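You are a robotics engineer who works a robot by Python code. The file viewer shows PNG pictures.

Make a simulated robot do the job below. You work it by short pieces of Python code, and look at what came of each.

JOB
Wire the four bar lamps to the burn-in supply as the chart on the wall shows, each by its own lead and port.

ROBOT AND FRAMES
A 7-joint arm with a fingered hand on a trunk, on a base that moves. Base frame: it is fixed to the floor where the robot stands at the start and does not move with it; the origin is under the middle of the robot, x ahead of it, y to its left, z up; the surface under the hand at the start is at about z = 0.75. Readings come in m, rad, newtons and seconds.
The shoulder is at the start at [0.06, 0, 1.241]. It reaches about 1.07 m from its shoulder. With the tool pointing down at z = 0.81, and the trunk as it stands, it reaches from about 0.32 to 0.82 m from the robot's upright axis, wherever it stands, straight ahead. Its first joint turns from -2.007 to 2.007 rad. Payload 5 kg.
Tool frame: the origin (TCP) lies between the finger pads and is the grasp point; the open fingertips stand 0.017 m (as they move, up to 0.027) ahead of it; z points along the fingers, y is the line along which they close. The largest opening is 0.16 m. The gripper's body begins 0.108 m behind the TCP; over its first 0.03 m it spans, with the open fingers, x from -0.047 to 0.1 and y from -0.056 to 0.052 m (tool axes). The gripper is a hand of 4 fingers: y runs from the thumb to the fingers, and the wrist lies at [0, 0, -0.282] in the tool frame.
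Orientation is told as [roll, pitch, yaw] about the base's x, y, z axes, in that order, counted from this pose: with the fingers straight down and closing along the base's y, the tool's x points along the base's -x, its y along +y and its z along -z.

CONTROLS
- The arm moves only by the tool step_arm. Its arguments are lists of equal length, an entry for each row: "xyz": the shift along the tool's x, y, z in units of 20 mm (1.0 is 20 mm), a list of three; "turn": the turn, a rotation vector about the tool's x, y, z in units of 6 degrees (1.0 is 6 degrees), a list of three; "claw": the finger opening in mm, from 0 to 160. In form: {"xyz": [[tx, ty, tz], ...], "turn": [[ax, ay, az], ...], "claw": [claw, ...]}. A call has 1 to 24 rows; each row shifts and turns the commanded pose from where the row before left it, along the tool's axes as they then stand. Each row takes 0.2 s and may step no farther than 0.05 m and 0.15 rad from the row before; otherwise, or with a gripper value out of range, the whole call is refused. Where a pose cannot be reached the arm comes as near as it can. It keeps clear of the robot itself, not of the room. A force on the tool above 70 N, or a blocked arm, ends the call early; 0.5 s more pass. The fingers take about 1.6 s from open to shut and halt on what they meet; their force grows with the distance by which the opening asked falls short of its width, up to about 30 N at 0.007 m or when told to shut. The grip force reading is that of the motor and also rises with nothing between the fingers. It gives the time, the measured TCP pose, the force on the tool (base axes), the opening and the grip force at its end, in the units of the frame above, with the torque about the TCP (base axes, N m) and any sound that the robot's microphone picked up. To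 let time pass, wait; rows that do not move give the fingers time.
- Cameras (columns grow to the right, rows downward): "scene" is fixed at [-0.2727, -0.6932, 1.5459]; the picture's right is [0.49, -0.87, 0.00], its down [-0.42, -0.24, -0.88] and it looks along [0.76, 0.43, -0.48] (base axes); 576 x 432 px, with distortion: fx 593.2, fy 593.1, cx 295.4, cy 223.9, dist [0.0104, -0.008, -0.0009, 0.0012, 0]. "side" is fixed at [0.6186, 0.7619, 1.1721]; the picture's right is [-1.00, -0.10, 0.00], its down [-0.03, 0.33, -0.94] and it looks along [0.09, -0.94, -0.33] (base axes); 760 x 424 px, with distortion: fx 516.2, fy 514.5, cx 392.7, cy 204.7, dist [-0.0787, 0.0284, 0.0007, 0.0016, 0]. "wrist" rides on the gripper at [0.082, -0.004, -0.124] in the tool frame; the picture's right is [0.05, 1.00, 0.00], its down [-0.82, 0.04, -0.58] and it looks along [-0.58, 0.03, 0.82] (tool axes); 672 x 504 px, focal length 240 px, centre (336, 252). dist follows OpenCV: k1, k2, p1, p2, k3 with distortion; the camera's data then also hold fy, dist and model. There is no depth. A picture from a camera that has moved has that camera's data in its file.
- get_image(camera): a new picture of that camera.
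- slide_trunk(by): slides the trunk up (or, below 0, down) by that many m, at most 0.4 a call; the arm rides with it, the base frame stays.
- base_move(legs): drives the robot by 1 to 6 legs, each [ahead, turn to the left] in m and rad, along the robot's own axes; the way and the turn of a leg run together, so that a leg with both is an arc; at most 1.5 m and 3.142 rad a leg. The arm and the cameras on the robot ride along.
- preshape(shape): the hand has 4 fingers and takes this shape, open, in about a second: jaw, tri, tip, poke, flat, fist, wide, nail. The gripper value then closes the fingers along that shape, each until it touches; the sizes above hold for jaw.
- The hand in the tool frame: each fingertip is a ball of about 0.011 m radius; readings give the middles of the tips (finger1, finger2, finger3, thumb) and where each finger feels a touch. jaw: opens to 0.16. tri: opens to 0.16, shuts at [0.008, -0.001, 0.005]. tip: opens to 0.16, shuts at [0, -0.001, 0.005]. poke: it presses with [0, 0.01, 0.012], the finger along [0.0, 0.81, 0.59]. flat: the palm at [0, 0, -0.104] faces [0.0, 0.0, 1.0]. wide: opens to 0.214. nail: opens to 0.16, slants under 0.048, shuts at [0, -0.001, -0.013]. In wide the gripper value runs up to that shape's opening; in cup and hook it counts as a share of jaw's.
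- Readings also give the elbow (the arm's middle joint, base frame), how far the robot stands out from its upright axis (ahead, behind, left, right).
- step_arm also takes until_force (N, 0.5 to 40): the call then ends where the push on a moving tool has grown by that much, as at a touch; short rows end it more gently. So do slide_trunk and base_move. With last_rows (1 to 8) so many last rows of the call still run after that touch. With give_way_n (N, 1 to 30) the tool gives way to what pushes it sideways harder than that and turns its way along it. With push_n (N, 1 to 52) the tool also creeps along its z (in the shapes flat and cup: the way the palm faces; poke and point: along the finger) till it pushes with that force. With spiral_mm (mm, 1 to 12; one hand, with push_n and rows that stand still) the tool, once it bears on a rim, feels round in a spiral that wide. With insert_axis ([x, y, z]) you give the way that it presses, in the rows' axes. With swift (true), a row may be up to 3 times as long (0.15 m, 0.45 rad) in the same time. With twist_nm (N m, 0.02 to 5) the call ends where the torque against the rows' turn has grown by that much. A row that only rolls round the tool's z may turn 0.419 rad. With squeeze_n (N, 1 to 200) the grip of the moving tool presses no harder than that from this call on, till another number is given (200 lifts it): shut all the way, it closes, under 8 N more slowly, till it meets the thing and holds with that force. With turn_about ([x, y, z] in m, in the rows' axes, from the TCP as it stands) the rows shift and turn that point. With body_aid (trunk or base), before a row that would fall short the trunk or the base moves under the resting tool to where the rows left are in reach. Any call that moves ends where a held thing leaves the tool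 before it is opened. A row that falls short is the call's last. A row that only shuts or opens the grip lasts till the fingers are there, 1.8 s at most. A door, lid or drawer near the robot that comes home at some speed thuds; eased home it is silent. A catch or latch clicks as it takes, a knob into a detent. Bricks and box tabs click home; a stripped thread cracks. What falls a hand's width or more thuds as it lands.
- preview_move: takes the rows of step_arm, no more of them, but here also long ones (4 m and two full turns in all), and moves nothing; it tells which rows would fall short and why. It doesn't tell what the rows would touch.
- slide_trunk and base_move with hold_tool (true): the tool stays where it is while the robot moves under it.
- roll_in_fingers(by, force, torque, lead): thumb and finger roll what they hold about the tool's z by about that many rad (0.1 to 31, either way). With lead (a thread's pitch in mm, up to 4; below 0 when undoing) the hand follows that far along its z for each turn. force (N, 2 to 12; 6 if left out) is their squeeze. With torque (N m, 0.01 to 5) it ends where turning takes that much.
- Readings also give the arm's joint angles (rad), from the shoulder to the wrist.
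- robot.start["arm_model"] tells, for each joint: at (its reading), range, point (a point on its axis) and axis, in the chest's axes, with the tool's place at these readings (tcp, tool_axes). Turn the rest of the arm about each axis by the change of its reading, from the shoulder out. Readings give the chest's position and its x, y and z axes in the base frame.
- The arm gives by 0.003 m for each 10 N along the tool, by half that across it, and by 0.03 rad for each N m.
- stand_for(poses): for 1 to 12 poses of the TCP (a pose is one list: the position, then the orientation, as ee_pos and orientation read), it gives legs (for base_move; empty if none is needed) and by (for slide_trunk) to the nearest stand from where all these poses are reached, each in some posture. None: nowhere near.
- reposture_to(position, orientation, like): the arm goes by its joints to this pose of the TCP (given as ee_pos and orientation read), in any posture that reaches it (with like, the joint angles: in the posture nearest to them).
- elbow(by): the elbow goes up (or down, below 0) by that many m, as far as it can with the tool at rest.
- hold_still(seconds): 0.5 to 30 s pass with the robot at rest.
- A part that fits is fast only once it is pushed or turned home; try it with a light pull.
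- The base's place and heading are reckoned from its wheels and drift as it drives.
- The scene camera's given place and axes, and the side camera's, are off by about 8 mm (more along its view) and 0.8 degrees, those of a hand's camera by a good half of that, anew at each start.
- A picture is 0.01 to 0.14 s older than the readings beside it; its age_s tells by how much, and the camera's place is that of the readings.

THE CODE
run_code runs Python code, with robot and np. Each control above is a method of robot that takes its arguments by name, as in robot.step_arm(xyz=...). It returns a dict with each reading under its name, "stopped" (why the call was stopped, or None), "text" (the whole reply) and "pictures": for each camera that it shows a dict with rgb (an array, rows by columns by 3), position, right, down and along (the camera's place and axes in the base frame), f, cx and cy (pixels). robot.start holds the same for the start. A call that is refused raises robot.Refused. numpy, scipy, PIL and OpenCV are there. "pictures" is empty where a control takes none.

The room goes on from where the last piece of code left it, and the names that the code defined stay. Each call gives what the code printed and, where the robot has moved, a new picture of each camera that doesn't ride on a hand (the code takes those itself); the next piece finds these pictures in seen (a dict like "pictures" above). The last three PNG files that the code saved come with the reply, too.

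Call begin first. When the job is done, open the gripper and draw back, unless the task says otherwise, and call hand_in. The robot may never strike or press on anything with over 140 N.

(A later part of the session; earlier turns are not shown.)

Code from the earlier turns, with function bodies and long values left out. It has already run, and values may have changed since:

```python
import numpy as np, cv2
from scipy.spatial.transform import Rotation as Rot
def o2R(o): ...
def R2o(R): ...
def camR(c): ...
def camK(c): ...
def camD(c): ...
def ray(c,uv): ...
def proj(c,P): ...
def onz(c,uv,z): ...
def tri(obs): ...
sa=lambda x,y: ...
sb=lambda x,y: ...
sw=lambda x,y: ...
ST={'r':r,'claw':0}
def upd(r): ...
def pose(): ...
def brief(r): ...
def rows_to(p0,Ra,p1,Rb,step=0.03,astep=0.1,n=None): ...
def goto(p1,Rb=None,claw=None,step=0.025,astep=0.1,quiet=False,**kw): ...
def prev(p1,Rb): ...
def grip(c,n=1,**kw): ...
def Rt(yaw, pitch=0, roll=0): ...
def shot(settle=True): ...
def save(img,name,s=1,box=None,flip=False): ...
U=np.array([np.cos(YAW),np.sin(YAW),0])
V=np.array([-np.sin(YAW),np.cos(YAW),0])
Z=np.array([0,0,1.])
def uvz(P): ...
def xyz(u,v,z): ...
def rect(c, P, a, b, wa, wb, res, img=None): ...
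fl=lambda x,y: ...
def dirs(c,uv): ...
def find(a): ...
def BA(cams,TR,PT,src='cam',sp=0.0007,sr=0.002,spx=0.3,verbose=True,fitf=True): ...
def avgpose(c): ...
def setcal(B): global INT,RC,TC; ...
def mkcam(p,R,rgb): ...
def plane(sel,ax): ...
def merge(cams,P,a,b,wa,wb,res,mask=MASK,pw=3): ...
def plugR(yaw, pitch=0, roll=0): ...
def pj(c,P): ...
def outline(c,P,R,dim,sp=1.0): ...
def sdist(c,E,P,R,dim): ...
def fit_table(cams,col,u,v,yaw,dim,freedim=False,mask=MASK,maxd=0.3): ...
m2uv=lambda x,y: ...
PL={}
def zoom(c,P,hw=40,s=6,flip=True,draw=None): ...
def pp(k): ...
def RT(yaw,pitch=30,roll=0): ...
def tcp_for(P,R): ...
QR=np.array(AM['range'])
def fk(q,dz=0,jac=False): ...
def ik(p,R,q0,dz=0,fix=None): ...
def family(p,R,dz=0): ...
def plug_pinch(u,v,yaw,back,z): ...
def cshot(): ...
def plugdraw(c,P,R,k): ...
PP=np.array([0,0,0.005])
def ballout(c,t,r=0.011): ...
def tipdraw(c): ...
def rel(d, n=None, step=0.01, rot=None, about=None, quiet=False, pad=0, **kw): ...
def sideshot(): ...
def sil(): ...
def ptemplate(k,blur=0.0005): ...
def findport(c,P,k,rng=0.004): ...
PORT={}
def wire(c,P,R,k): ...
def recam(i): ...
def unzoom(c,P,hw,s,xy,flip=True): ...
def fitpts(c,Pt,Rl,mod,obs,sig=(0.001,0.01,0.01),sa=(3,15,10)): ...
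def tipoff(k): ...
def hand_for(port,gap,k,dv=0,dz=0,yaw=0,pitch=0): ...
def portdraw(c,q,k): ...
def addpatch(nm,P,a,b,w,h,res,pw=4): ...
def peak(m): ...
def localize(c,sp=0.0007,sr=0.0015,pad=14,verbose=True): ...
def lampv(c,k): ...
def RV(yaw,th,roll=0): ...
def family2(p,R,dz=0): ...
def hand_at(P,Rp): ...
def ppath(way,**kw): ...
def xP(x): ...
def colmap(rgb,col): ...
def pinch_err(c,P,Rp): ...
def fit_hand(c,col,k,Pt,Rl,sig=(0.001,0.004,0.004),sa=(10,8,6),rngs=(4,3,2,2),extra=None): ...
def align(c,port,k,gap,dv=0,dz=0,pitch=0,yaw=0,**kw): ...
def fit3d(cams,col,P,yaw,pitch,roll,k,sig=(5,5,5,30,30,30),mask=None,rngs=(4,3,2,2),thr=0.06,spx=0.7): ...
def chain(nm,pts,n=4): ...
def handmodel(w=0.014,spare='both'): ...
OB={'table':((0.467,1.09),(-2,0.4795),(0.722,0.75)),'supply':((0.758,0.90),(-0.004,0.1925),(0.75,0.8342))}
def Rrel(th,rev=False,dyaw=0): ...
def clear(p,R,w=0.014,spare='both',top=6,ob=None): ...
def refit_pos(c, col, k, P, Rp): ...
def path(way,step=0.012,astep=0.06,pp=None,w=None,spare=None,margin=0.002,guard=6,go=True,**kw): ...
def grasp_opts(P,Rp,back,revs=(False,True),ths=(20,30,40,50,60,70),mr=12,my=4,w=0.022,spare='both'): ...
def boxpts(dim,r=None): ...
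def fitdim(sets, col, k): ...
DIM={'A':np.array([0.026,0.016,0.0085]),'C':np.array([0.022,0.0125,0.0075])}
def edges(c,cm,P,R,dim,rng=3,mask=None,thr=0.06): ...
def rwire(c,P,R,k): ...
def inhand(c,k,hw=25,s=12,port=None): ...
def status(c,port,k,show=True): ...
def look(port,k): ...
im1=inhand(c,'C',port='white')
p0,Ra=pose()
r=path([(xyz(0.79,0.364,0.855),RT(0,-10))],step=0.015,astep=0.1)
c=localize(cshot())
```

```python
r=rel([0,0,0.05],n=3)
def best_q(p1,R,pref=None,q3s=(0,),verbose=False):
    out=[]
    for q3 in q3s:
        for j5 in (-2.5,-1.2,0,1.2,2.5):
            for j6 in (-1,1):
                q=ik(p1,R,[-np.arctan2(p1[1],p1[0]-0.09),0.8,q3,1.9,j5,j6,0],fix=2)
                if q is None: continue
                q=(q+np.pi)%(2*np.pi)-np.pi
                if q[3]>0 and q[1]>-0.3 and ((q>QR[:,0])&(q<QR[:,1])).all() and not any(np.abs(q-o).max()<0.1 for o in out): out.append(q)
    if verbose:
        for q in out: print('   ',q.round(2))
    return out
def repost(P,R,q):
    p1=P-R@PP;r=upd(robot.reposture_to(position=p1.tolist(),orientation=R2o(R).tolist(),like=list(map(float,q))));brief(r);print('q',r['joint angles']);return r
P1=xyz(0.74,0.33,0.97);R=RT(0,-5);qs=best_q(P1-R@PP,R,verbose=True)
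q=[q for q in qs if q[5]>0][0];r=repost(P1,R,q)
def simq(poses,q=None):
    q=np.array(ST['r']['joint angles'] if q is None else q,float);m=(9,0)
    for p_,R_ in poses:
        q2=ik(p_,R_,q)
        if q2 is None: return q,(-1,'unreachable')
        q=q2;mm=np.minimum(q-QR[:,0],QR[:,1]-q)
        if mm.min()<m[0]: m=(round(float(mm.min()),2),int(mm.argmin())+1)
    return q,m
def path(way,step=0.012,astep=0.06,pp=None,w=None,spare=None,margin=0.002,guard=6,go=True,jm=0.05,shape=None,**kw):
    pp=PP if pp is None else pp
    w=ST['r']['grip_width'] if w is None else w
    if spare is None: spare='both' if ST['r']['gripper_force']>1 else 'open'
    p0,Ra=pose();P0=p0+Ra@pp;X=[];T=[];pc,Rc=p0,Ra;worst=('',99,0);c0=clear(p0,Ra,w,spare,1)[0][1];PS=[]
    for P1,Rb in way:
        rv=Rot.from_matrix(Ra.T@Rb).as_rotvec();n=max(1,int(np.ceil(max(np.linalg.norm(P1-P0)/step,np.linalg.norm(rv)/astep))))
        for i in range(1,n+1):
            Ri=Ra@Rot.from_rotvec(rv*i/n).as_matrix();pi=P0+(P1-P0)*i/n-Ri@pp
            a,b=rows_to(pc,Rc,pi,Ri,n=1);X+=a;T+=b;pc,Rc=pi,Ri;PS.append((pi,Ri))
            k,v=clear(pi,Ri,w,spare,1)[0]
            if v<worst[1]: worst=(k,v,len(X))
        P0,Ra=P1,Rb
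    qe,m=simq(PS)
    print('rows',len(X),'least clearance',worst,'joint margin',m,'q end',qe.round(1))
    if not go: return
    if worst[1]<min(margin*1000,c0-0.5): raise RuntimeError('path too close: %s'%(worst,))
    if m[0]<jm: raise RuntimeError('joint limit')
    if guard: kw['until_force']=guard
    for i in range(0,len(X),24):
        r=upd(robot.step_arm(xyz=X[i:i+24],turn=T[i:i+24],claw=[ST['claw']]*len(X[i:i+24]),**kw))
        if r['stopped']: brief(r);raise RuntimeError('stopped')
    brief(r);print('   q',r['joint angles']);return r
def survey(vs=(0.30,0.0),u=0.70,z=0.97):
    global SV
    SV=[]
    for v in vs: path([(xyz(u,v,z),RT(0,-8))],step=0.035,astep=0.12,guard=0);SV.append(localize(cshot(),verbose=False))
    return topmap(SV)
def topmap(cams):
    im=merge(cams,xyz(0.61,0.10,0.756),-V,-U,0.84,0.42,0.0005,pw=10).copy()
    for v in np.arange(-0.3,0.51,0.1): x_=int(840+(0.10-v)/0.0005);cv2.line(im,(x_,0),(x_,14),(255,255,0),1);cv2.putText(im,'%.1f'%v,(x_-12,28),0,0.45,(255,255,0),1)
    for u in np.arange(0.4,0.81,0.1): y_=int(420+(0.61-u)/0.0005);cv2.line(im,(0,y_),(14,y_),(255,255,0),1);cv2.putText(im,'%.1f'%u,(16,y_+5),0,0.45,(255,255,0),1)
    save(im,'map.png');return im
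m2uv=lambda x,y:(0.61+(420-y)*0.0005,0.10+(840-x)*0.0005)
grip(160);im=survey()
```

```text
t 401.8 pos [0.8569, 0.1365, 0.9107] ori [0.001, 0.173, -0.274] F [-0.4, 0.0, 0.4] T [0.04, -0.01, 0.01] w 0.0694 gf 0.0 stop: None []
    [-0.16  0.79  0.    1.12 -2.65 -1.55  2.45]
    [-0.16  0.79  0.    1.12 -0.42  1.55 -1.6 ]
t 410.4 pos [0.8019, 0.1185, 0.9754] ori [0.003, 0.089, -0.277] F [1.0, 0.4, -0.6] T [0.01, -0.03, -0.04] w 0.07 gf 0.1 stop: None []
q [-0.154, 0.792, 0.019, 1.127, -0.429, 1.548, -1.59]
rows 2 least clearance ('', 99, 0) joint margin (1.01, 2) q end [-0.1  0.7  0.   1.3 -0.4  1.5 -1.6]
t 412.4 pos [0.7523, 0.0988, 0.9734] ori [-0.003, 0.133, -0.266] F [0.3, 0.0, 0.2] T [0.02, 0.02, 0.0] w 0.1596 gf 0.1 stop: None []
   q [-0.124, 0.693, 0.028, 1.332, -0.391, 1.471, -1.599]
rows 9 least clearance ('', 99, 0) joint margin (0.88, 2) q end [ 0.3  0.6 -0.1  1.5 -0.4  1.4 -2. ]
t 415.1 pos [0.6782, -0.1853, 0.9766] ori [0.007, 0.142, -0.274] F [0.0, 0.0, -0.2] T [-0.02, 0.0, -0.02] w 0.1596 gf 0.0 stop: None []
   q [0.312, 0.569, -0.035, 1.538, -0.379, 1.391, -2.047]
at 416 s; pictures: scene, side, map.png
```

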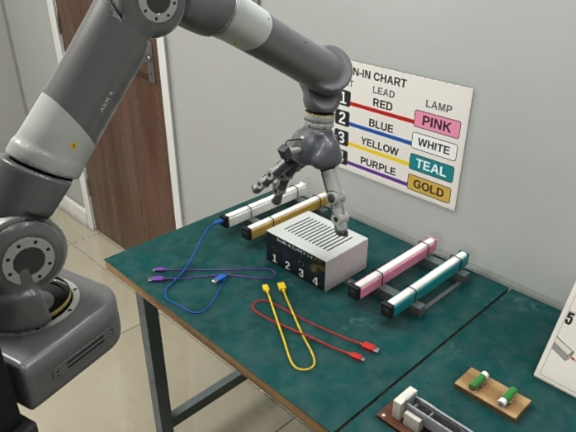

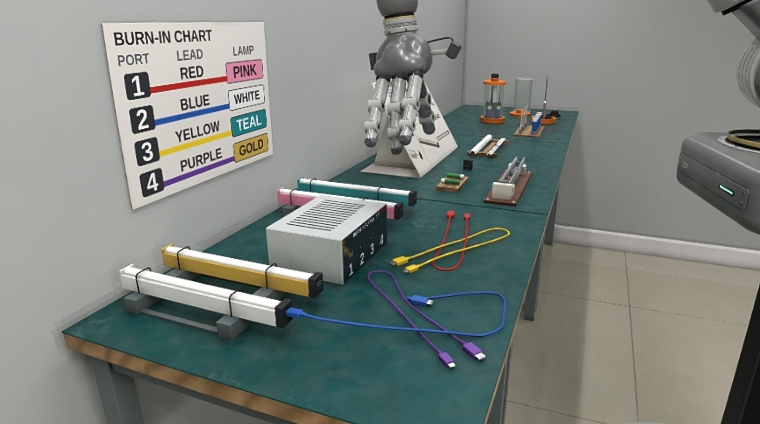

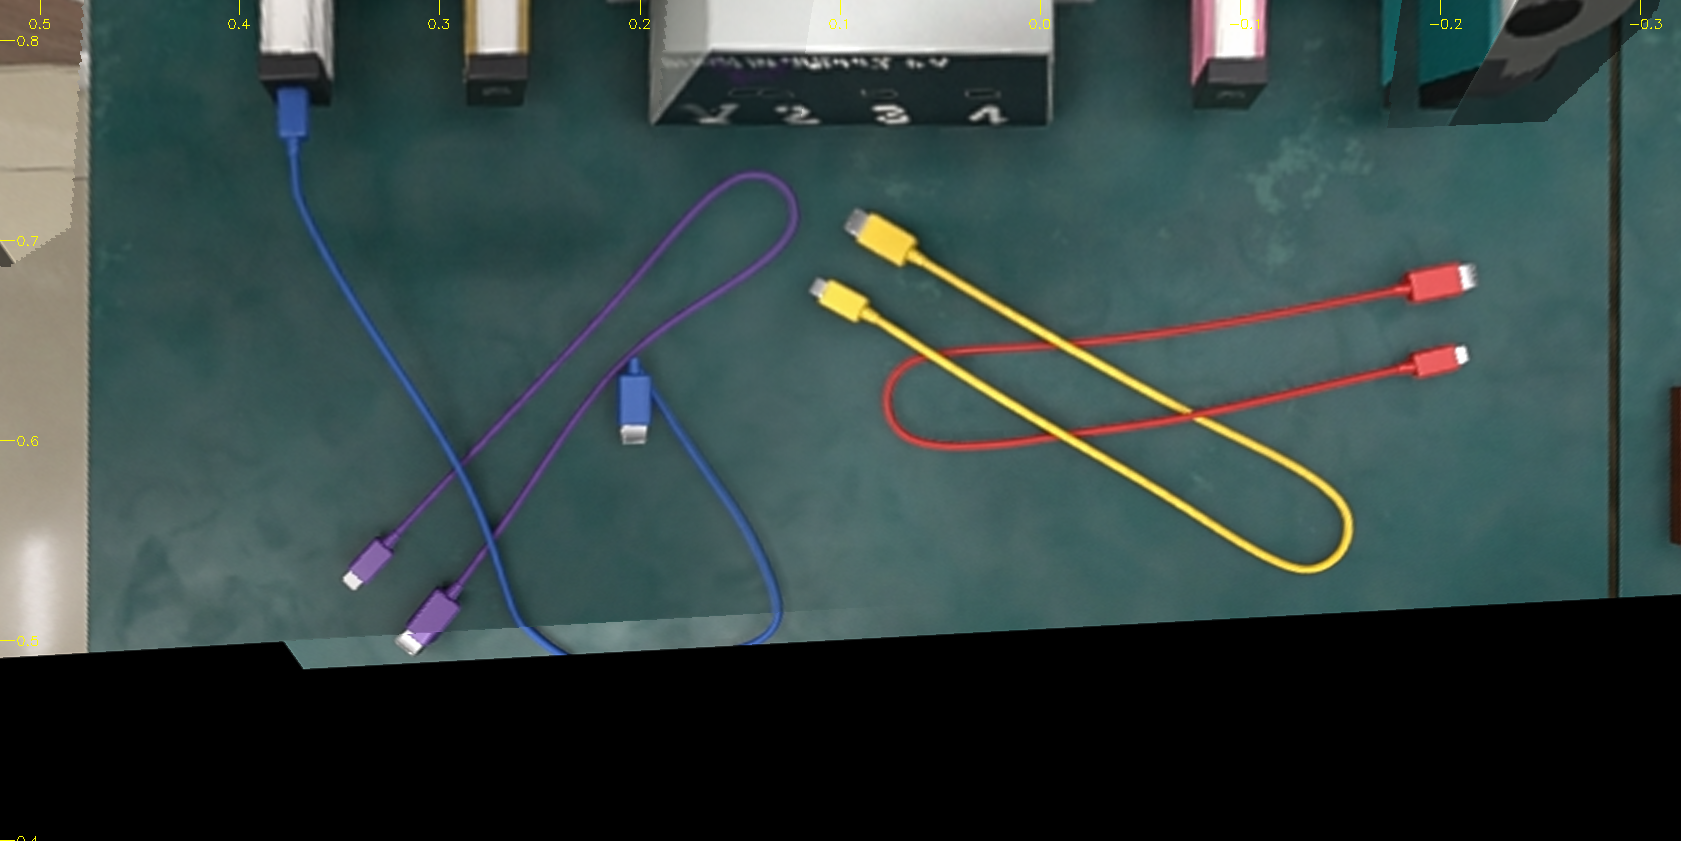

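```python
def survey(vs=(0.0,0.30),u=0.60,z=0.97):
    global SV
    SV=[]
    for v in vs: path([(xyz(u,v,z),RT(0,-8))],step=0.035,astep=0.12,guard=0);SV.append(localize(cshot(),verbose=False))
    return topmap(SV)
im=survey()
path([(xyz(0.62,0.20,0.83),RT(0,0))],step=0.03,guard=0);c1=localize(cshot())
path([(xyz(0.62,0.20,0.82),RT(70,10))],step=0.03,astep=0.12,guard=0);c2=localize(cshot())
save(np.hstack([zoom(cc,xyz(0.62,0.2,0.755),70,6) for cc in (c1,c2)]),'a.png')
```

```text
rows 3 least clearance ('', 99, 0) joint margin (0.66, 2) q end [ 0.3  0.3 -0.   1.9 -0.3  1.2 -2. ]
t 416.6 pos [0.5782, -0.1629, 0.9732] ori [-0.002, 0.14, -0.272] F [0.0, -0.2, -0.1] T [0.02, 0.03, 0.02] w 0.1596 gf 0.0 stop: None []
   q [0.323, 0.339, -0.037, 1.911, -0.333, 1.208, -1.988]
rows 9 least clearance ('', 99, 0) joint margin (0.66, 4) q end [-0.1  0.5  0.1  1.7 -0.3  1.3 -1.4]
t 419.3 pos [0.6616, 0.1281, 0.9749] ori [-0.002, 0.138, -0.277] F [-0.2, -0.6, 0.4] T [0.05, -0.04, 0.04] w 0.1596 gf 0.1 stop: None []
   q [-0.136, 0.483, 0.099, 1.682, -0.344, 1.297, -1.442]
rows 6 least clearance ('tnail/table', 65.5, 6) joint margin (0.62, 4) q end [-0.   0.6  0.   1.9 -0.2  0.7 -1.4]
t 421.5 pos [0.649, 0.0265, 0.8387] ori [0.001, -0.002, -0.274] F [-0.3, -0.4, 0.0] T [-0.03, 0.01, -0.04] w 0.1596 gf 0.0 stop: None []
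   q [-0.009, 0.574, 0.056, 1.955, -0.236, 0.71, -1.382]
loc ['d1', 'p1', 'd2', 'p2', 'd3', 't', 't', 'gold', 'pink', 'vent'] shift uvz [ 0.15  0.26 -0.23] rms px 0.21
rows 11 least clearance ('thumb/supply', 36.5, 11) joint margin (0.52, 4) q end [ 0.4  0.6  0.5  2.  -0.4  0.5 -2.4]
t 424.6 pos [0.6507, 0.026, 0.8209] ori [-0.002, -0.176, 0.956] F [0.3, 0.0, 0.0] T [0.01, -0.02, 0.0] w 0.1596 gf 0.0 stop: None []
   q [0.433, 0.628, 0.471, 2.049, -0.415, 0.504, -2.454]
loc ['d1', 'p1', 'd2', 'p2', 'd3', 't', 't', 'gold'] shift uvz [-0.36 -0.53  0.24] rms px 0.1
at 425 s; pictures: scene, side, map.png, a.png
```

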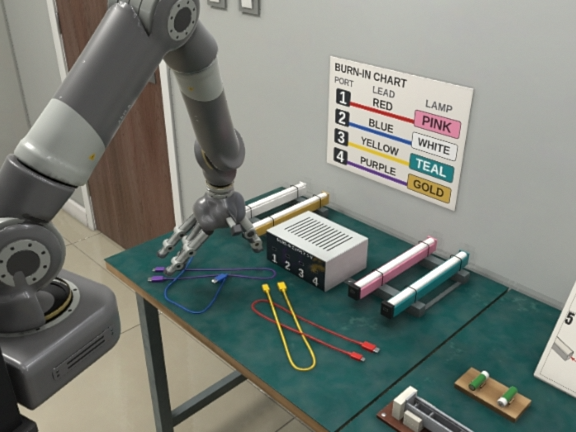

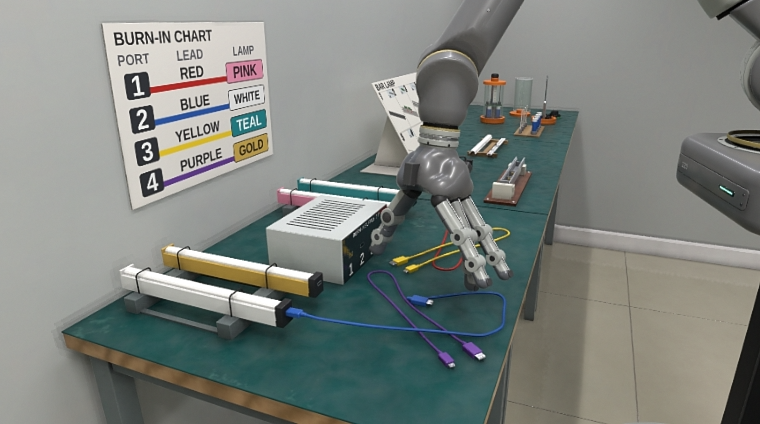

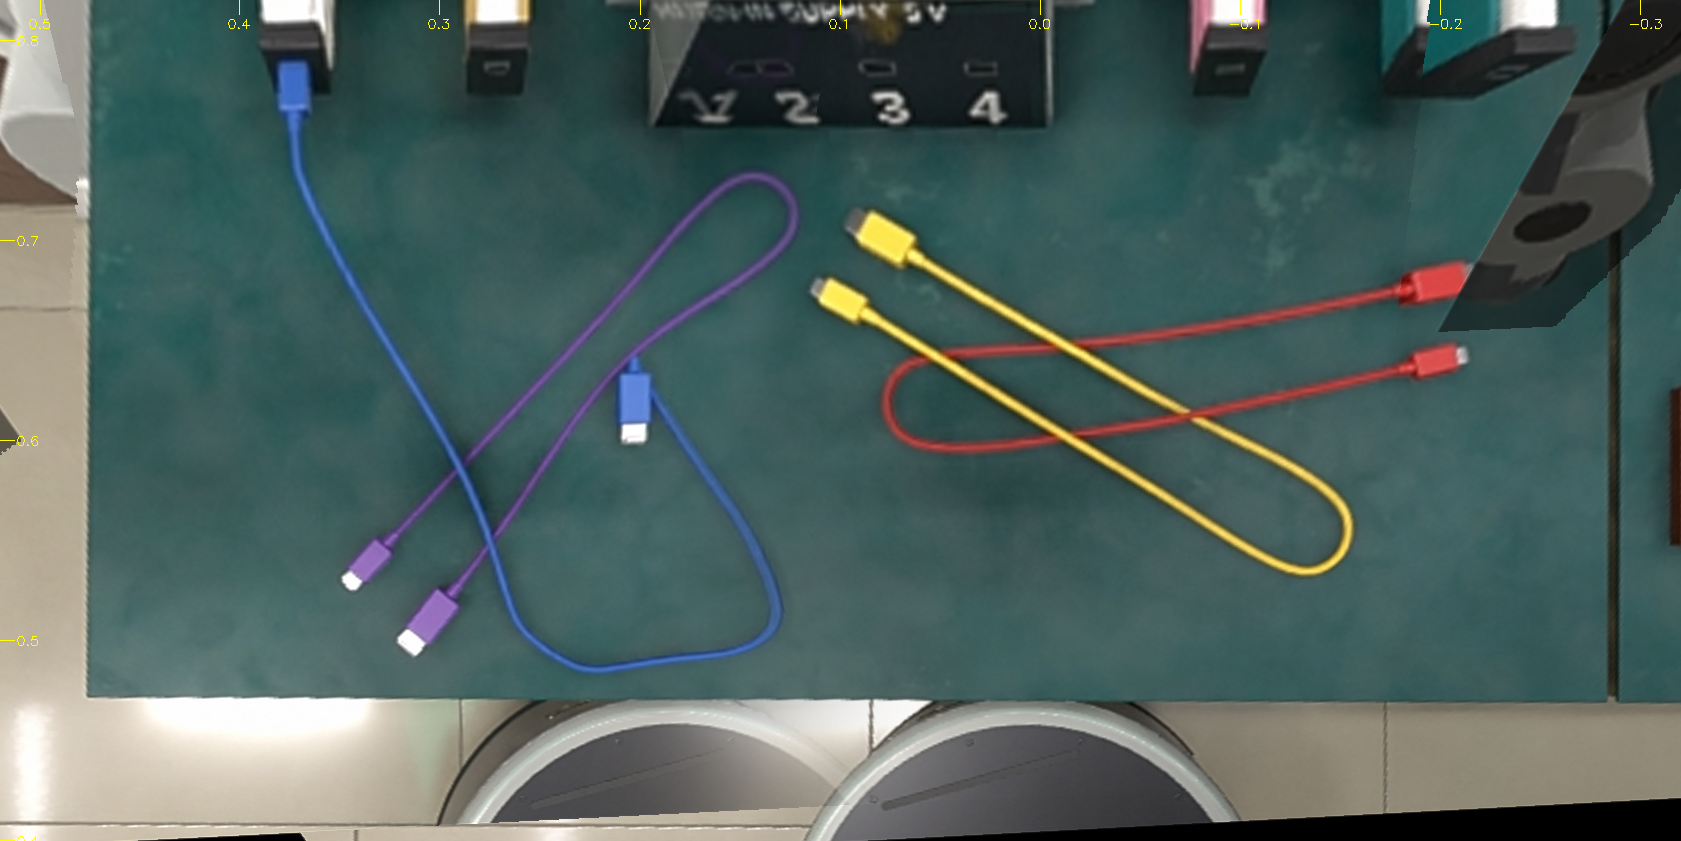

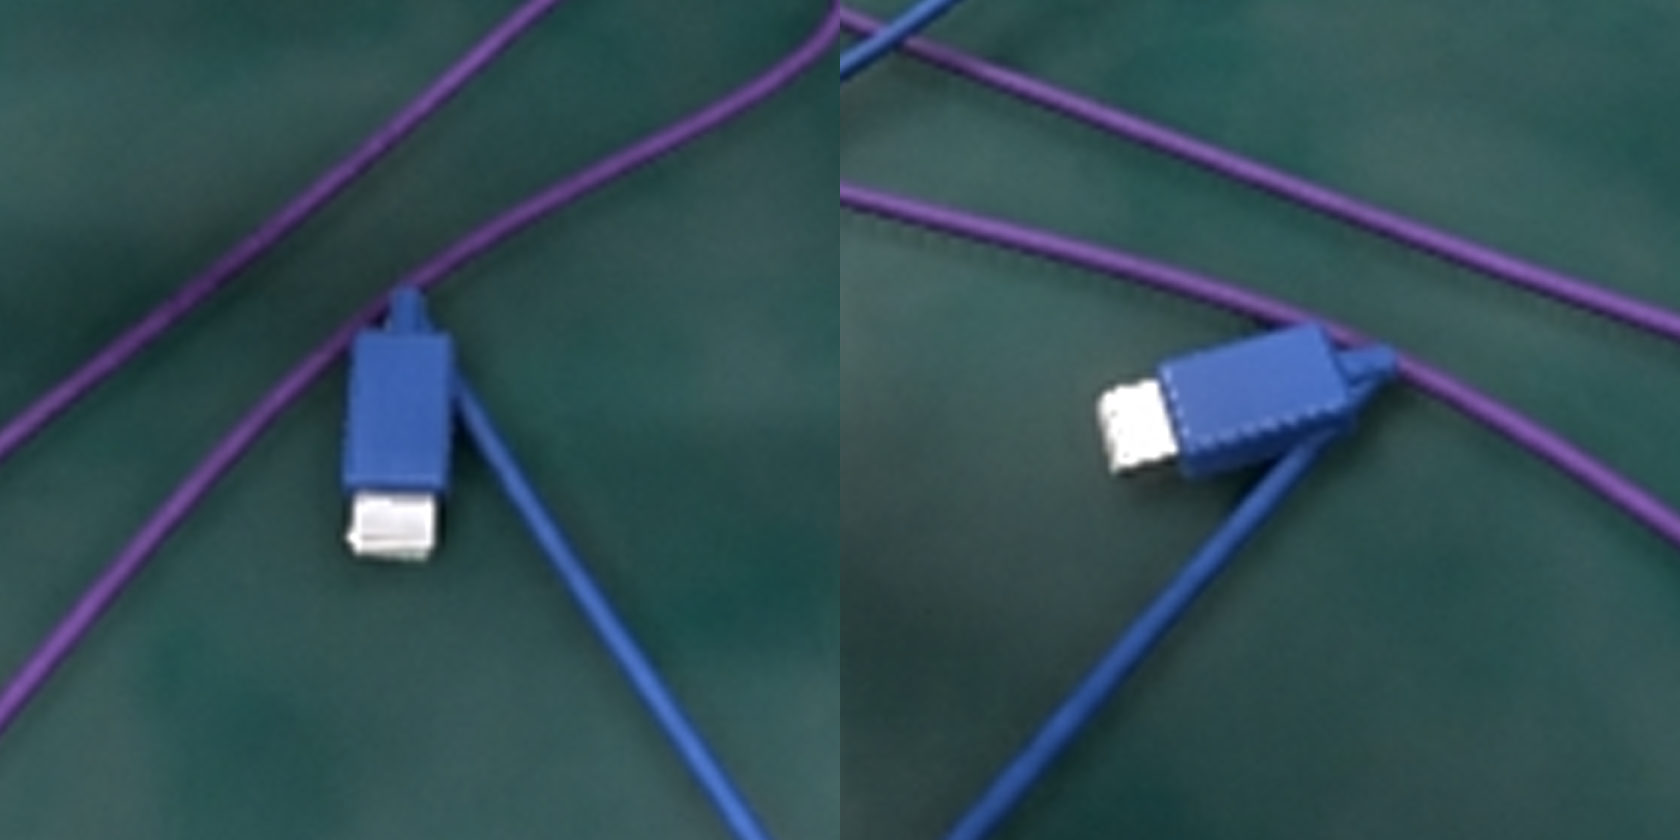

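```python
def plugob(k):
    v=uvz(PORT[k])[1];d=DIM['A' if len(k)==2 else 'C']
    return {k+'_plug':((0.758-d[0],0.758),(v-d[1]/2,v+d[1]/2),(0.7954-d[2]/2,0.7954+d[2]/2)),k+'_boot':((0.758-d[0]-0.009,0.758),(v-0.003,v+0.003),(0.7924,0.7984))}
OB.update(plugob('white'))
for th in (45,55):
  for w in (0.0135,0.022):
    R=plugR(0)@Rrel(th);p1=PORT['p2']-U*0.020-R@PP;print(th,w,clear(p1,R,w,'both',5,ob={**plugob('p1'),**plugob('p3')}))
xa=fit3d([c1,c2],'blu',xyz(0.617,0.203,0.7543),180,0,0,'A',sig=(5,5,0.5,30,1,1))
for k in('purA','purC'): print(k,PL[k])
```

```text
45 0.0135 [('f2/p1_plug', -4.0), ('f2/p1_boot', -1.9), ('thumb/p3_plug', -0.7), ('thumb/p3_boot', 2.9), ('tnail/p3_plug', 13.3)]
45 0.022 [('f2/p1_plug', -6.6), ('thumb/p3_plug', -3.2), ('f2/p1_boot', -2.7), ('thumb/p3_boot', -0.2), ('tnail/p3_plug', 9.0)]
55 0.0135 [('f2/p1_plug', -4.2), ('f2/p1_boot', -4.1), ('thumb/p3_plug', -0.8), ('thumb/p3_boot', 1.0), ('tnail/p3_plug', 13.3)]
55 0.022 [('f2/p1_plug', -6.9), ('f2/p1_boot', -5.1), ('thumb/p3_plug', -3.3), ('thumb/p3_boot', -1.4), ('tnail/p3_plug', 9.0)]
blu A [620.5 202.6 757.2 181.   -0.3  -1.5] px shifts [ 0.9  0.2 -0.2 -0. ] [72, 81] med 0.23
purA [512.5632 302.6875 137.3     25.9954  14.7443   8.4991   2.6686]
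purC [539.7908 334.7975 136.4382  21.9964  12.5006   6.7105   1.9392]
at 425 s; pictures: none, as the robot has not moved
```

```python
r=path([(xyz(0.583,0.208,0.83),RT(0,0))],step=0.03,astep=0.12,guard=0);grip(5)
r=path([(xyz(0.583,0.208,0.772),RT(0,0))],step=0.012)
r=rel([0,0,-0.012],n=8,until_force=2);r=rel([0,0,0.0012],quiet=True)
r=rel(-V*0.055+U*0.015,step=0.006,until_force=4)
r=rel(Z*0.06,n=3,quiet=True);grip(90)
r=path([(xyz(0.62,0.20,0.83),RT(0,0))],step=0.03,guard=0);c1=localize(cshot())
save(zoom(c1,xyz(0.61,0.2,0.755),90,5),'a.png')
```

```text
rows 11 least clearance ('thumb/supply', 43.4, 1) joint margin (0.49, 4) q end [-0.1  0.5  0.   2.1 -0.2  0.6 -1.3]
t 427.6 pos [0.6162, 0.0429, 0.8354] ori [0.001, 0.0, -0.276] F [-0.9, 0.6, -0.4] T [0.0, 0.02, 0.0] w 0.1596 gf 0.1 stop: None []
   q [-0.042, 0.529, 0.058, 2.061, -0.218, 0.642, -1.323]
rows 5 least clearance ('tnail/table', 7.5, 5) joint margin (0.51, 4) q end [-0.1  0.7  0.   2.  -0.2  0.5 -1.3]
t 433.6 pos [0.6155, 0.0436, 0.7775] ori [0.0, 0.001, -0.272] F [-0.4, -0.2, 0.0] T [0.0, 0.03, -0.02] w 0.0055 gf 0.1 stop: None []
   q [-0.049, 0.66, 0.052, 2.049, -0.201, 0.504, -1.271]
t 435.6 pos [0.6167, 0.0438, 0.7686] ori [0.0, -0.001, -0.272] F [-0.3, 0.5, -0.1] T [-0.02, 0.02, -0.01] w 0.0057 gf 0.0 stop: stopped in row 7: the force on the tool changed by as much as was asked; the commanded pose now lies on the row's line, as far along as the tool got ['touch: [-, -, -, [0.0, -0.0176, 0.0186]]', "stopped in row 7: the force on the tool changed by as much as was asked; the commanded pose now lies on the row's line, as far along as the tool got"]
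t 438.8 pos [0.6173, -0.015, 0.7719] ori [0.002, -0.001, -0.272] F [0.2, 0.4, -0.2] T [-0.04, 0.0, 0.0] w 0.0058 gf 0.1 stop: None []
rows 2 least clearance ('tnail/table', 62.8, 1) joint margin (0.56, 4) q end [ 0.   0.6  0.1  1.9 -0.3  0.7 -1.4]
t 442.0 pos [0.651, 0.0252, 0.8354] ori [0.0, -0.002, -0.273] F [0.2, -0.3, -0.5] T [-0.02, -0.03, 0.02] w 0.0897 gf 0.1 stop: None []
   q [0.021, 0.586, 0.087, 1.95, -0.265, 0.703, -1.36]
loc ['d1', 'p1', 'd2', 'p2', 't', 't', 'gold', 'pink', 'vent'] shift uvz [-0.03  0.2  -0.36] rms px 0.23
at 443 s; pictures: scene, side, a.png
```

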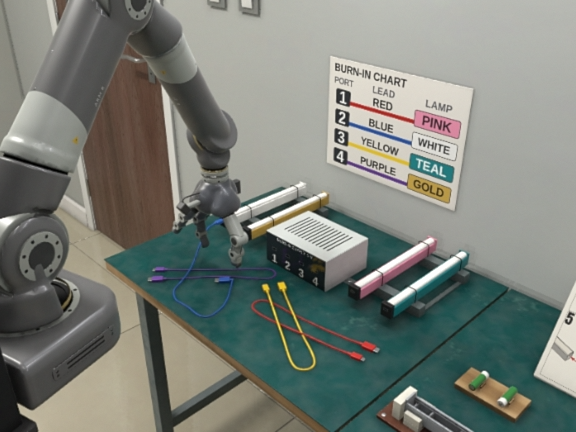

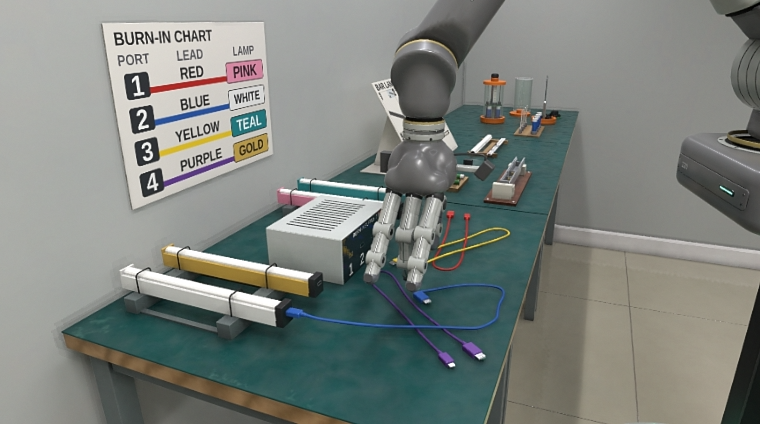

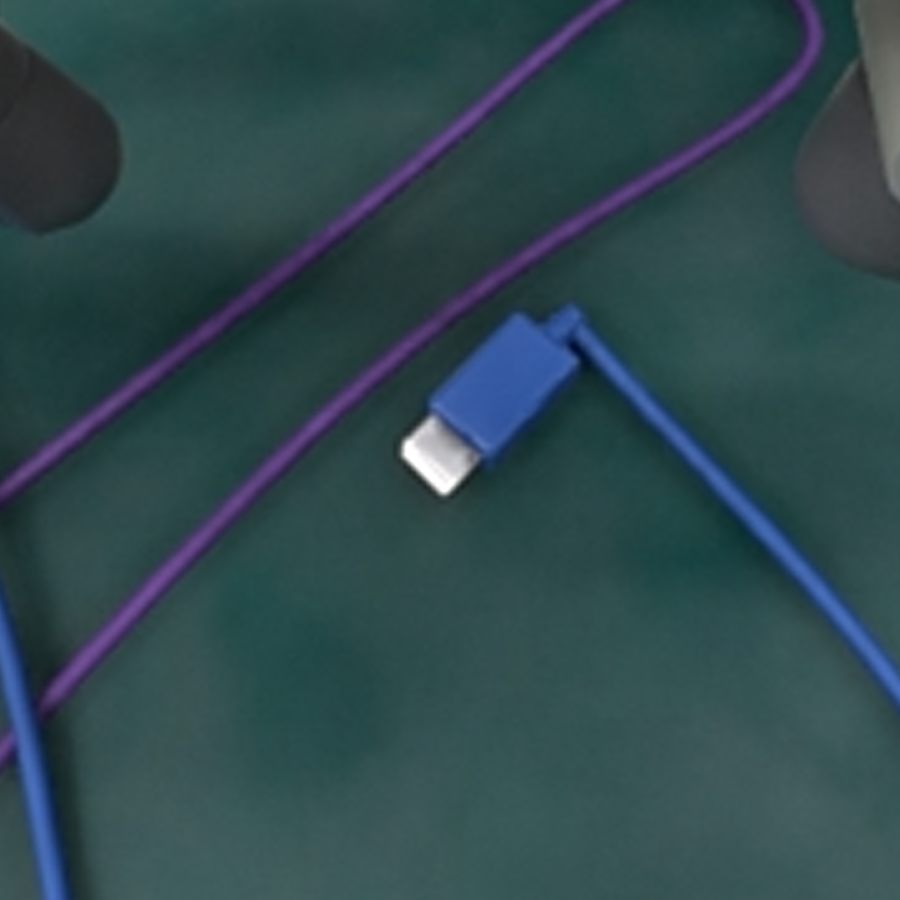

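```python
def nudge(u,v,du,dv,yaw=0):
    R=RT(yaw,0);path([(xyz(u,v,0.81),R)],step=0.03,astep=0.12,guard=0);grip(5)
    path([(xyz(u,v,0.772),R)],step=0.015,guard=4)
    rel([0,0,-0.012],n=6,until_force=2,quiet=True);rel([0,0,0.001],quiet=True)
    rel(U*du+V*dv,step=0.006,until_force=4);rel(Z*0.05,n=2,quiet=True)
print([uvz(onz(c1,unzoom(c1,xyz(0.61,0.2,0.755),90,5,p),0.753)).round(3) for p in [(420,475),(300,450),(400,355),(500,280)]])
nudge(0.585,0.218,0.032,0.03,yaw=-40)
grip(90);r=path([(xyz(0.62,0.20,0.83),RT(0,0))],step=0.03,astep=0.1,guard=0);c1=localize(cshot())
save(zoom(c1,xyz(0.61,0.2,0.755),90,5),'a.png')
```

```text
[array([0.606, 0.205, 0.753]), array([0.609, 0.227, 0.753]), array([0.629, 0.21 , 0.753]), array([0.646, 0.192, 0.753])]
rows 6 least clearance ('tnail/table', 45.5, 6) joint margin (0.53, 4) q end [-0.2  0.6 -0.1  2.  -0.1  0.6 -0.7]
t 444.1 pos [0.622, 0.0541, 0.8162] ori [0.003, 0.003, -0.976] F [-0.7, -0.2, -0.5] T [0.01, -0.04, 0.01] w 0.0897 gf 0.0 stop: None []
   q [-0.173, 0.583, -0.07, 2.037, -0.066, 0.606, -0.716]
rows 3 least clearance ('tnail/table', 7.5, 3) joint margin (0.53, 4) q end [-0.2  0.7 -0.1  2.  -0.   0.5 -0.7]
t 448.3 pos [0.622, 0.053, 0.7778] ori [-0.004, 0.001, -0.97] F [0.5, -0.5, 0.0] T [-0.02, 0.0, -0.01] w 0.0051 gf 0.0 stop: None []
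   q [-0.169, 0.672, -0.065, 2.021, -0.047, 0.525, -0.693]
t 452.5 pos [0.6616, 0.0727, 0.7718] ori [-0.006, -0.001, -0.972] F [-0.6, -0.2, 2.3] T [0.0, 0.01, -0.02] w 0.0062 gf 0.1 stop: None []
rows 7 least clearance ('f3open/white_boot', 42.4, 1) joint margin (0.62, 4) q end [ 0.   0.6  0.1  1.9 -0.3  0.7 -1.3]
t 456.2 pos [0.6507, 0.0262, 0.8345] ori [-0.001, -0.005, -0.27] F [0.3, 0.2, 0.8] T [0.06, -0.01, -0.01] w 0.0902 gf 0.1 stop: None []
   q [0.03, 0.586, 0.101, 1.955, -0.284, 0.698, -1.339]
loc ['d1', 'p1', 'd2', 'p2', 't', 't', 'gold', 'pink', 'vent'] shift uvz [ 0.98  0.35 -0.41] rms px 0.23
at 457 s; pictures: scene, side, a.png
```

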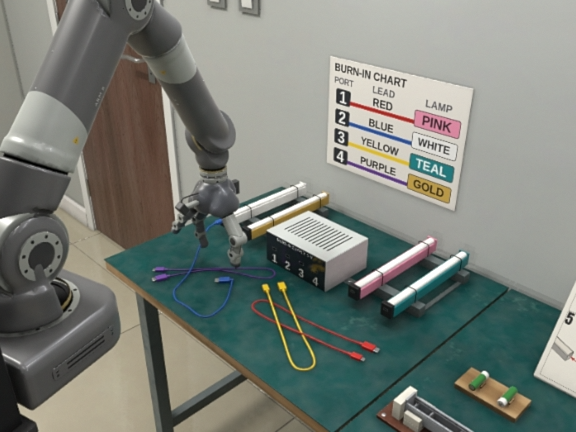

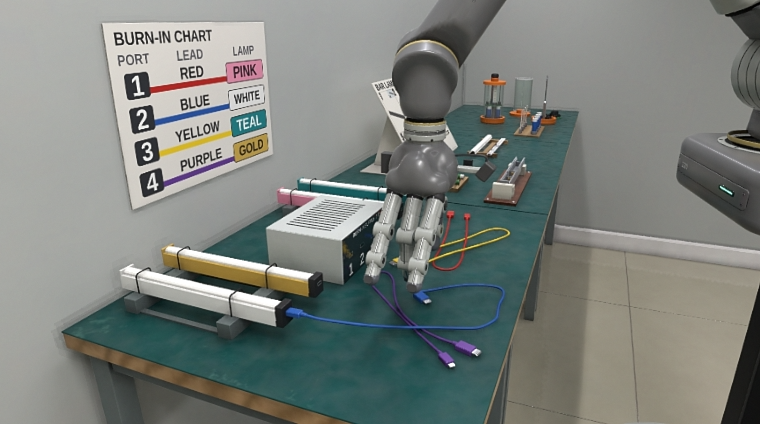

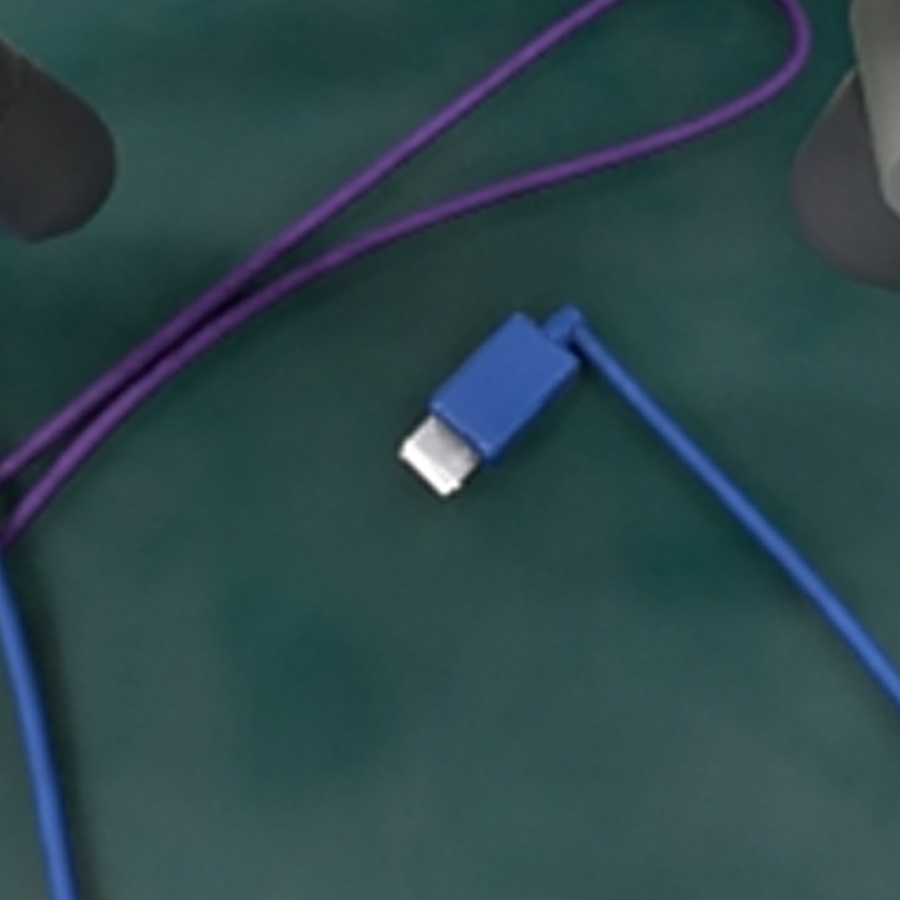

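```python
_hm_tip=handmodel
def handmodel(w=0.014,spare='both'):
    S=_hm_tip(w,spare)
    if ST['r']['shape']!='nail' or w>0.048: return S
    S=[s for s in S if s[0] not in('thumb','f2','tnail','fnail')];h=w/2
    S+=chain('thumb',[(0,-0.0125-h,-0.0137,0.0125),(0,-0.039-h,-0.021,0.0135),(0,-0.064-h*.5,-0.058,0.017),(0,-0.04,-0.11,0.017)])
    S+=chain('f2',[(0,0.0105+h,-0.012,0.0105),(0,0.038+h,-0.020,0.012),(0,0.060+h*.5,-0.057,0.013),(0,0.04,-0.105,0.013)])
    S+=[('tnail',np.array((sx*0.0065,-0.006-h,-0.001,0.001))) for sx in(-1,1)]+[('fnail',np.array((sx*0.0055,0.005+h,-0.001,0.001))) for sx in(-1,1)]
    return S
PN=np.array([0,0,-0.004])
def table_pose(cams,col,k,u,v,yaw):
    return fit3d(cams,col,xyz(u,v,0.75+DIM[k][2]/2),yaw,0,0,k,sig=(8,8,0.2,20,0.3,0.3),rngs=(8,5,3,2),spx=0.3)
def nail_hover(x,col,k,rev,fwd=0.0,roll=0):
    P,Rp=xP(x);Rp=plugR(x[3]);R=Rp@Rrel(0,rev)@Rot.from_euler('x',-roll,degrees=True).as_matrix();Pg=P+Rp[:,0]*fwd
    if ST['r']['shape']!='nail': upd(robot.preshape(shape='nail'))
    grip(DIM[k][1]*1000+7,squeeze_n=200)
    path([(Pg+Z*0.05,R)],pp=PN,step=0.03,astep=0.12,guard=0);path([(Pg+Z*0.016,R)],pp=PN,step=0.012,guard=4)
    c=localize(cshot(),verbose=False);x=table_pose([c],col,k,x[0]/1000,x[1]/1000,x[3]);P,_=xP(x)
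    e=plugR(x[3]).T@(c['tcp']+c['R']@PN-P);print('pinch rel plug',(e*1000).round(1),'tips y',c['tips'][[1,3],1])
    save(zoom(c,P,70,6,flip=not rev,draw=rwire(c,*xP(x),k)+tipdraw(c)),'a.png');return x,e
def nail_take(x,e,k,fwd=0.0,lift=0.024):
    Rp=plugR(x[3]);rel(Rp@np.array([fwd-e[0],-e[1],-0.006]),n=2,quiet=True)
    r=rel([0,0,-0.016],n=8,until_force=3)
    ST['claw']=0;r=upd(robot.step_arm(xyz=[[0,0,0]],turn=[[0,0,0]],claw=[0],squeeze_n=5,push_n=3));brief(r)
    r=rel([0,0,lift],n=int(lift/0.008));c=cshot();brief(ST['r']);save(zoom(c,c['tcp'],60,6),'b.png');return c
x=table_pose([c1],'blu','A',0.622,0.192,142)
x,e=nail_hover(x,'blu','A',True)
```

```text
blu A [623.2 190.6 754.2 140.8   0.    0. ] px shifts [-0. -0.] [104] med 0.09
rows 6 least clearance ('f3open/gold', 22.5, 6) joint margin (0.61, 4) q end [-0.1  0.7 -0.1  1.9 -0.1  0.6 -0.8]
t 462.1 pos [0.6542, 0.0154, 0.8001] ori [-0.002, 0.007, -0.958] F [-0.6, -0.1, -0.5] T [0.01, 0.0, 0.01] w 0.0231 gf 0.1 stop: None []
   q [-0.072, 0.665, -0.052, 1.934, -0.093, 0.639, -0.806]
rows 3 least clearance ('tnail/table', 16.2, 3) joint margin (0.63, 4) q end [-0.1  0.7 -0.   1.9 -0.1  0.6 -0.8]
t 463.9 pos [0.6507, 0.0154, 0.7654] ori [-0.002, -0.002, -0.957] F [-0.2, 0.6, 0.2] T [0.0, 0.01, 0.0] w 0.0231 gf 0.1 stop: None []
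   q [-0.075, 0.733, -0.049, 1.934, -0.075, 0.553, -0.778]
blu A [621.9 191.  756.  140.6  -0.   -0. ] px shifts [0.  0.1] [135] med 0.19
pinch rel plug [-1.8  0.  13.1] tips y [ 0.0222 -0.0239]
at 464 s; pictures: scene, side, a.png
```

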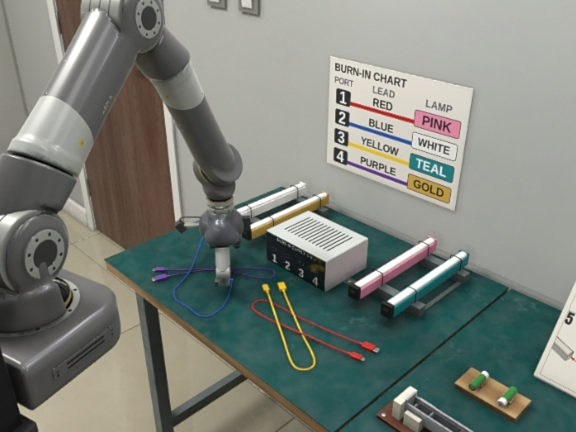

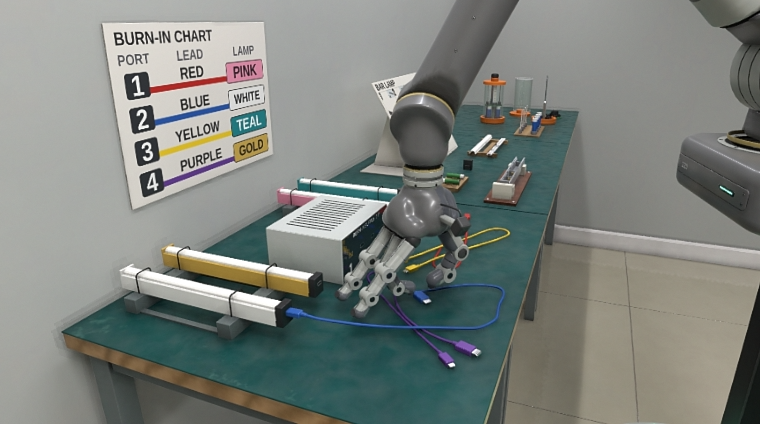

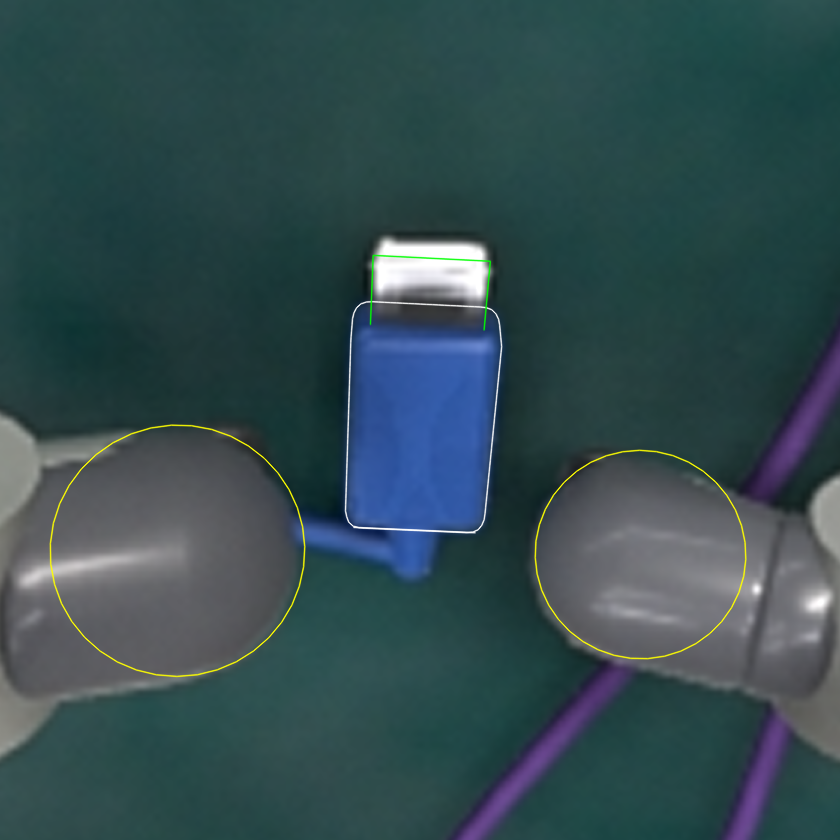

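```python
c=nail_take(x,e,'A',fwd=0.0)
```

```text
t 467.1 pos [0.6493, 0.0179, 0.7487] ori [-0.002, -0.002, -0.957] F [-0.2, -0.2, 1.0] T [-0.01, 0.02, -0.02] w 0.0233 gf 0.2 stop: stopped in row 8: the force on the tool changed by as much as was asked; the commanded pose now lies on the row's line, as far along as the tool got ['touch: [-, [0.0005, 0.0207, -0.0013], -, -]', "stopped in row 8: the force on the tool changed by as much as was asked; the commanded pose now lies on the row's line, as far along as the tool got"]
t 468.4 pos [0.6513, 0.0194, 0.7481] ori [0.011, -0.002, -0.955] F [3.2, 2.4, 4.6] T [0.25, -0.5, 0.06] w 0.0129 gf 5.1 stop: None ['touch: [[0.0301, 0.1184, 0.0001], [-0.0003, 0.0075, -0.0113], [-0.0302, 0.1166, 0.0001], [-0.0007, -0.0092, -0.0114]]']
t 469.5 pos [0.6482, 0.0177, 0.7719] ori [-0.001, -0.002, -0.955] F [-0.3, -1.1, 0.5] T [-0.01, -0.04, -0.02] w 0.0117 gf 5.2 stop: None ['touch: [-, [-0.0007, 0.0074, -0.0108], -, [-0.0001, -0.0089, -0.0097]]']
t 470.1 pos [0.6481, 0.0179, 0.7722] ori [-0.001, -0.002, -0.955] F [-0.1, -0.5, 0.6] T [0.03, -0.01, -0.01] w 0.0117 gf 4.7 stop: None ['mean force: [0.06, 0.06, -0.2]', 'touch: [-, [-0.0004, 0.007, -0.0108], -, [0.0001, -0.0088, -0.0102]]']
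at 470 s; pictures: scene, side, b.png
```

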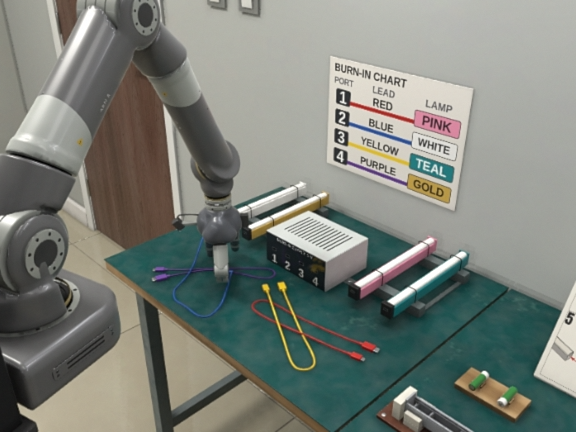

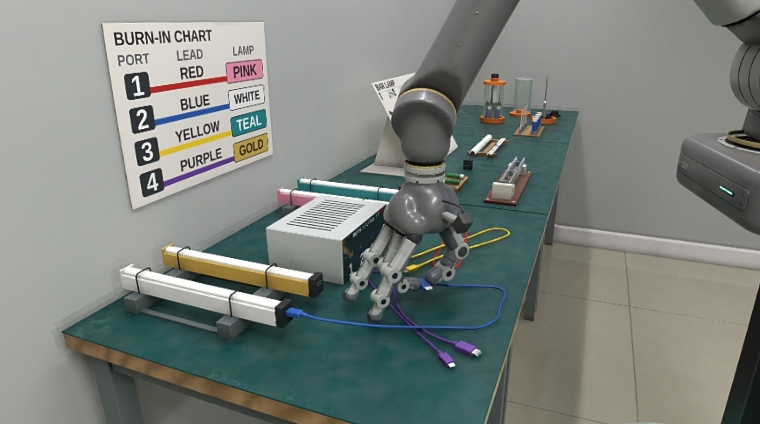

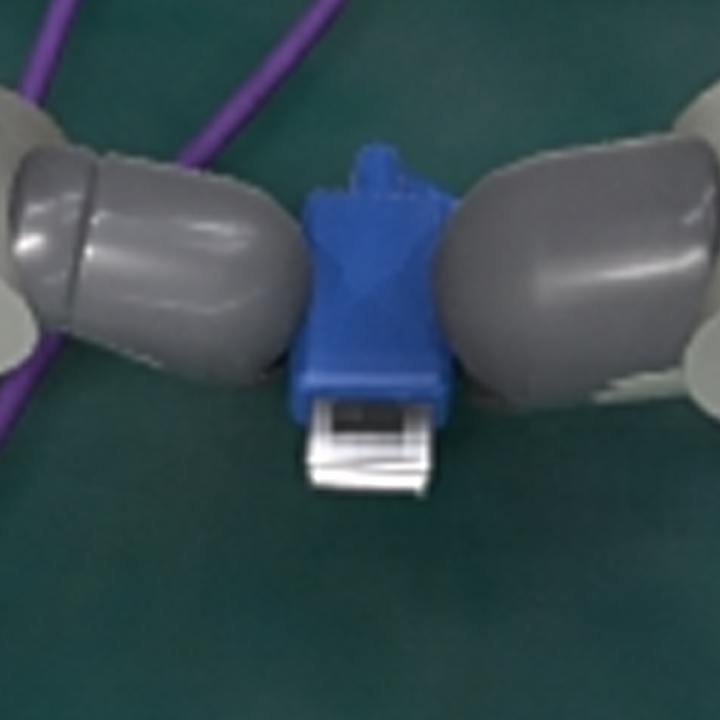

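```python
def RN(yaw,pitch=0,rev=False): return plugR(yaw,pitch)@Rrel(0,rev)
r=path([(xyz(0.61,0.22,0.79),RN(125,0,True)),(xyz(0.55,0.36,0.79),RN(100,0,True)),(xyz(0.54,0.46,0.785),RN(90,0,True)),(xyz(0.54,0.53,0.782),RN(90,-20,True))],pp=PN,step=0.012,astep=0.08,guard=0)
c=cshot();save(c['rgb'],'w.png',2)
```

```text
rows 32 least clearance ('f1in/table', 9.5, 1) joint margin (0.62, 4) q end [-0.9  1.2 -0.4  1.1 -0.2  1.5  0.4]
t 477.4 pos [0.6641, 0.3637, 0.7793] ori [0.0, -0.351, -1.838] F [-0.5, 0.2, -0.3] T [0.02, 0.0, 0.02] w 0.0116 gf 5.1 stop: None ['touch: [-, [-0.0001, 0.0064, -0.0107], -, [-0.0004, -0.0099, -0.0097]]']
   q [-0.918, 1.182, -0.428, 1.065, -0.218, 1.468, 0.433]
at 478 s; pictures: scene, side, w.png
```

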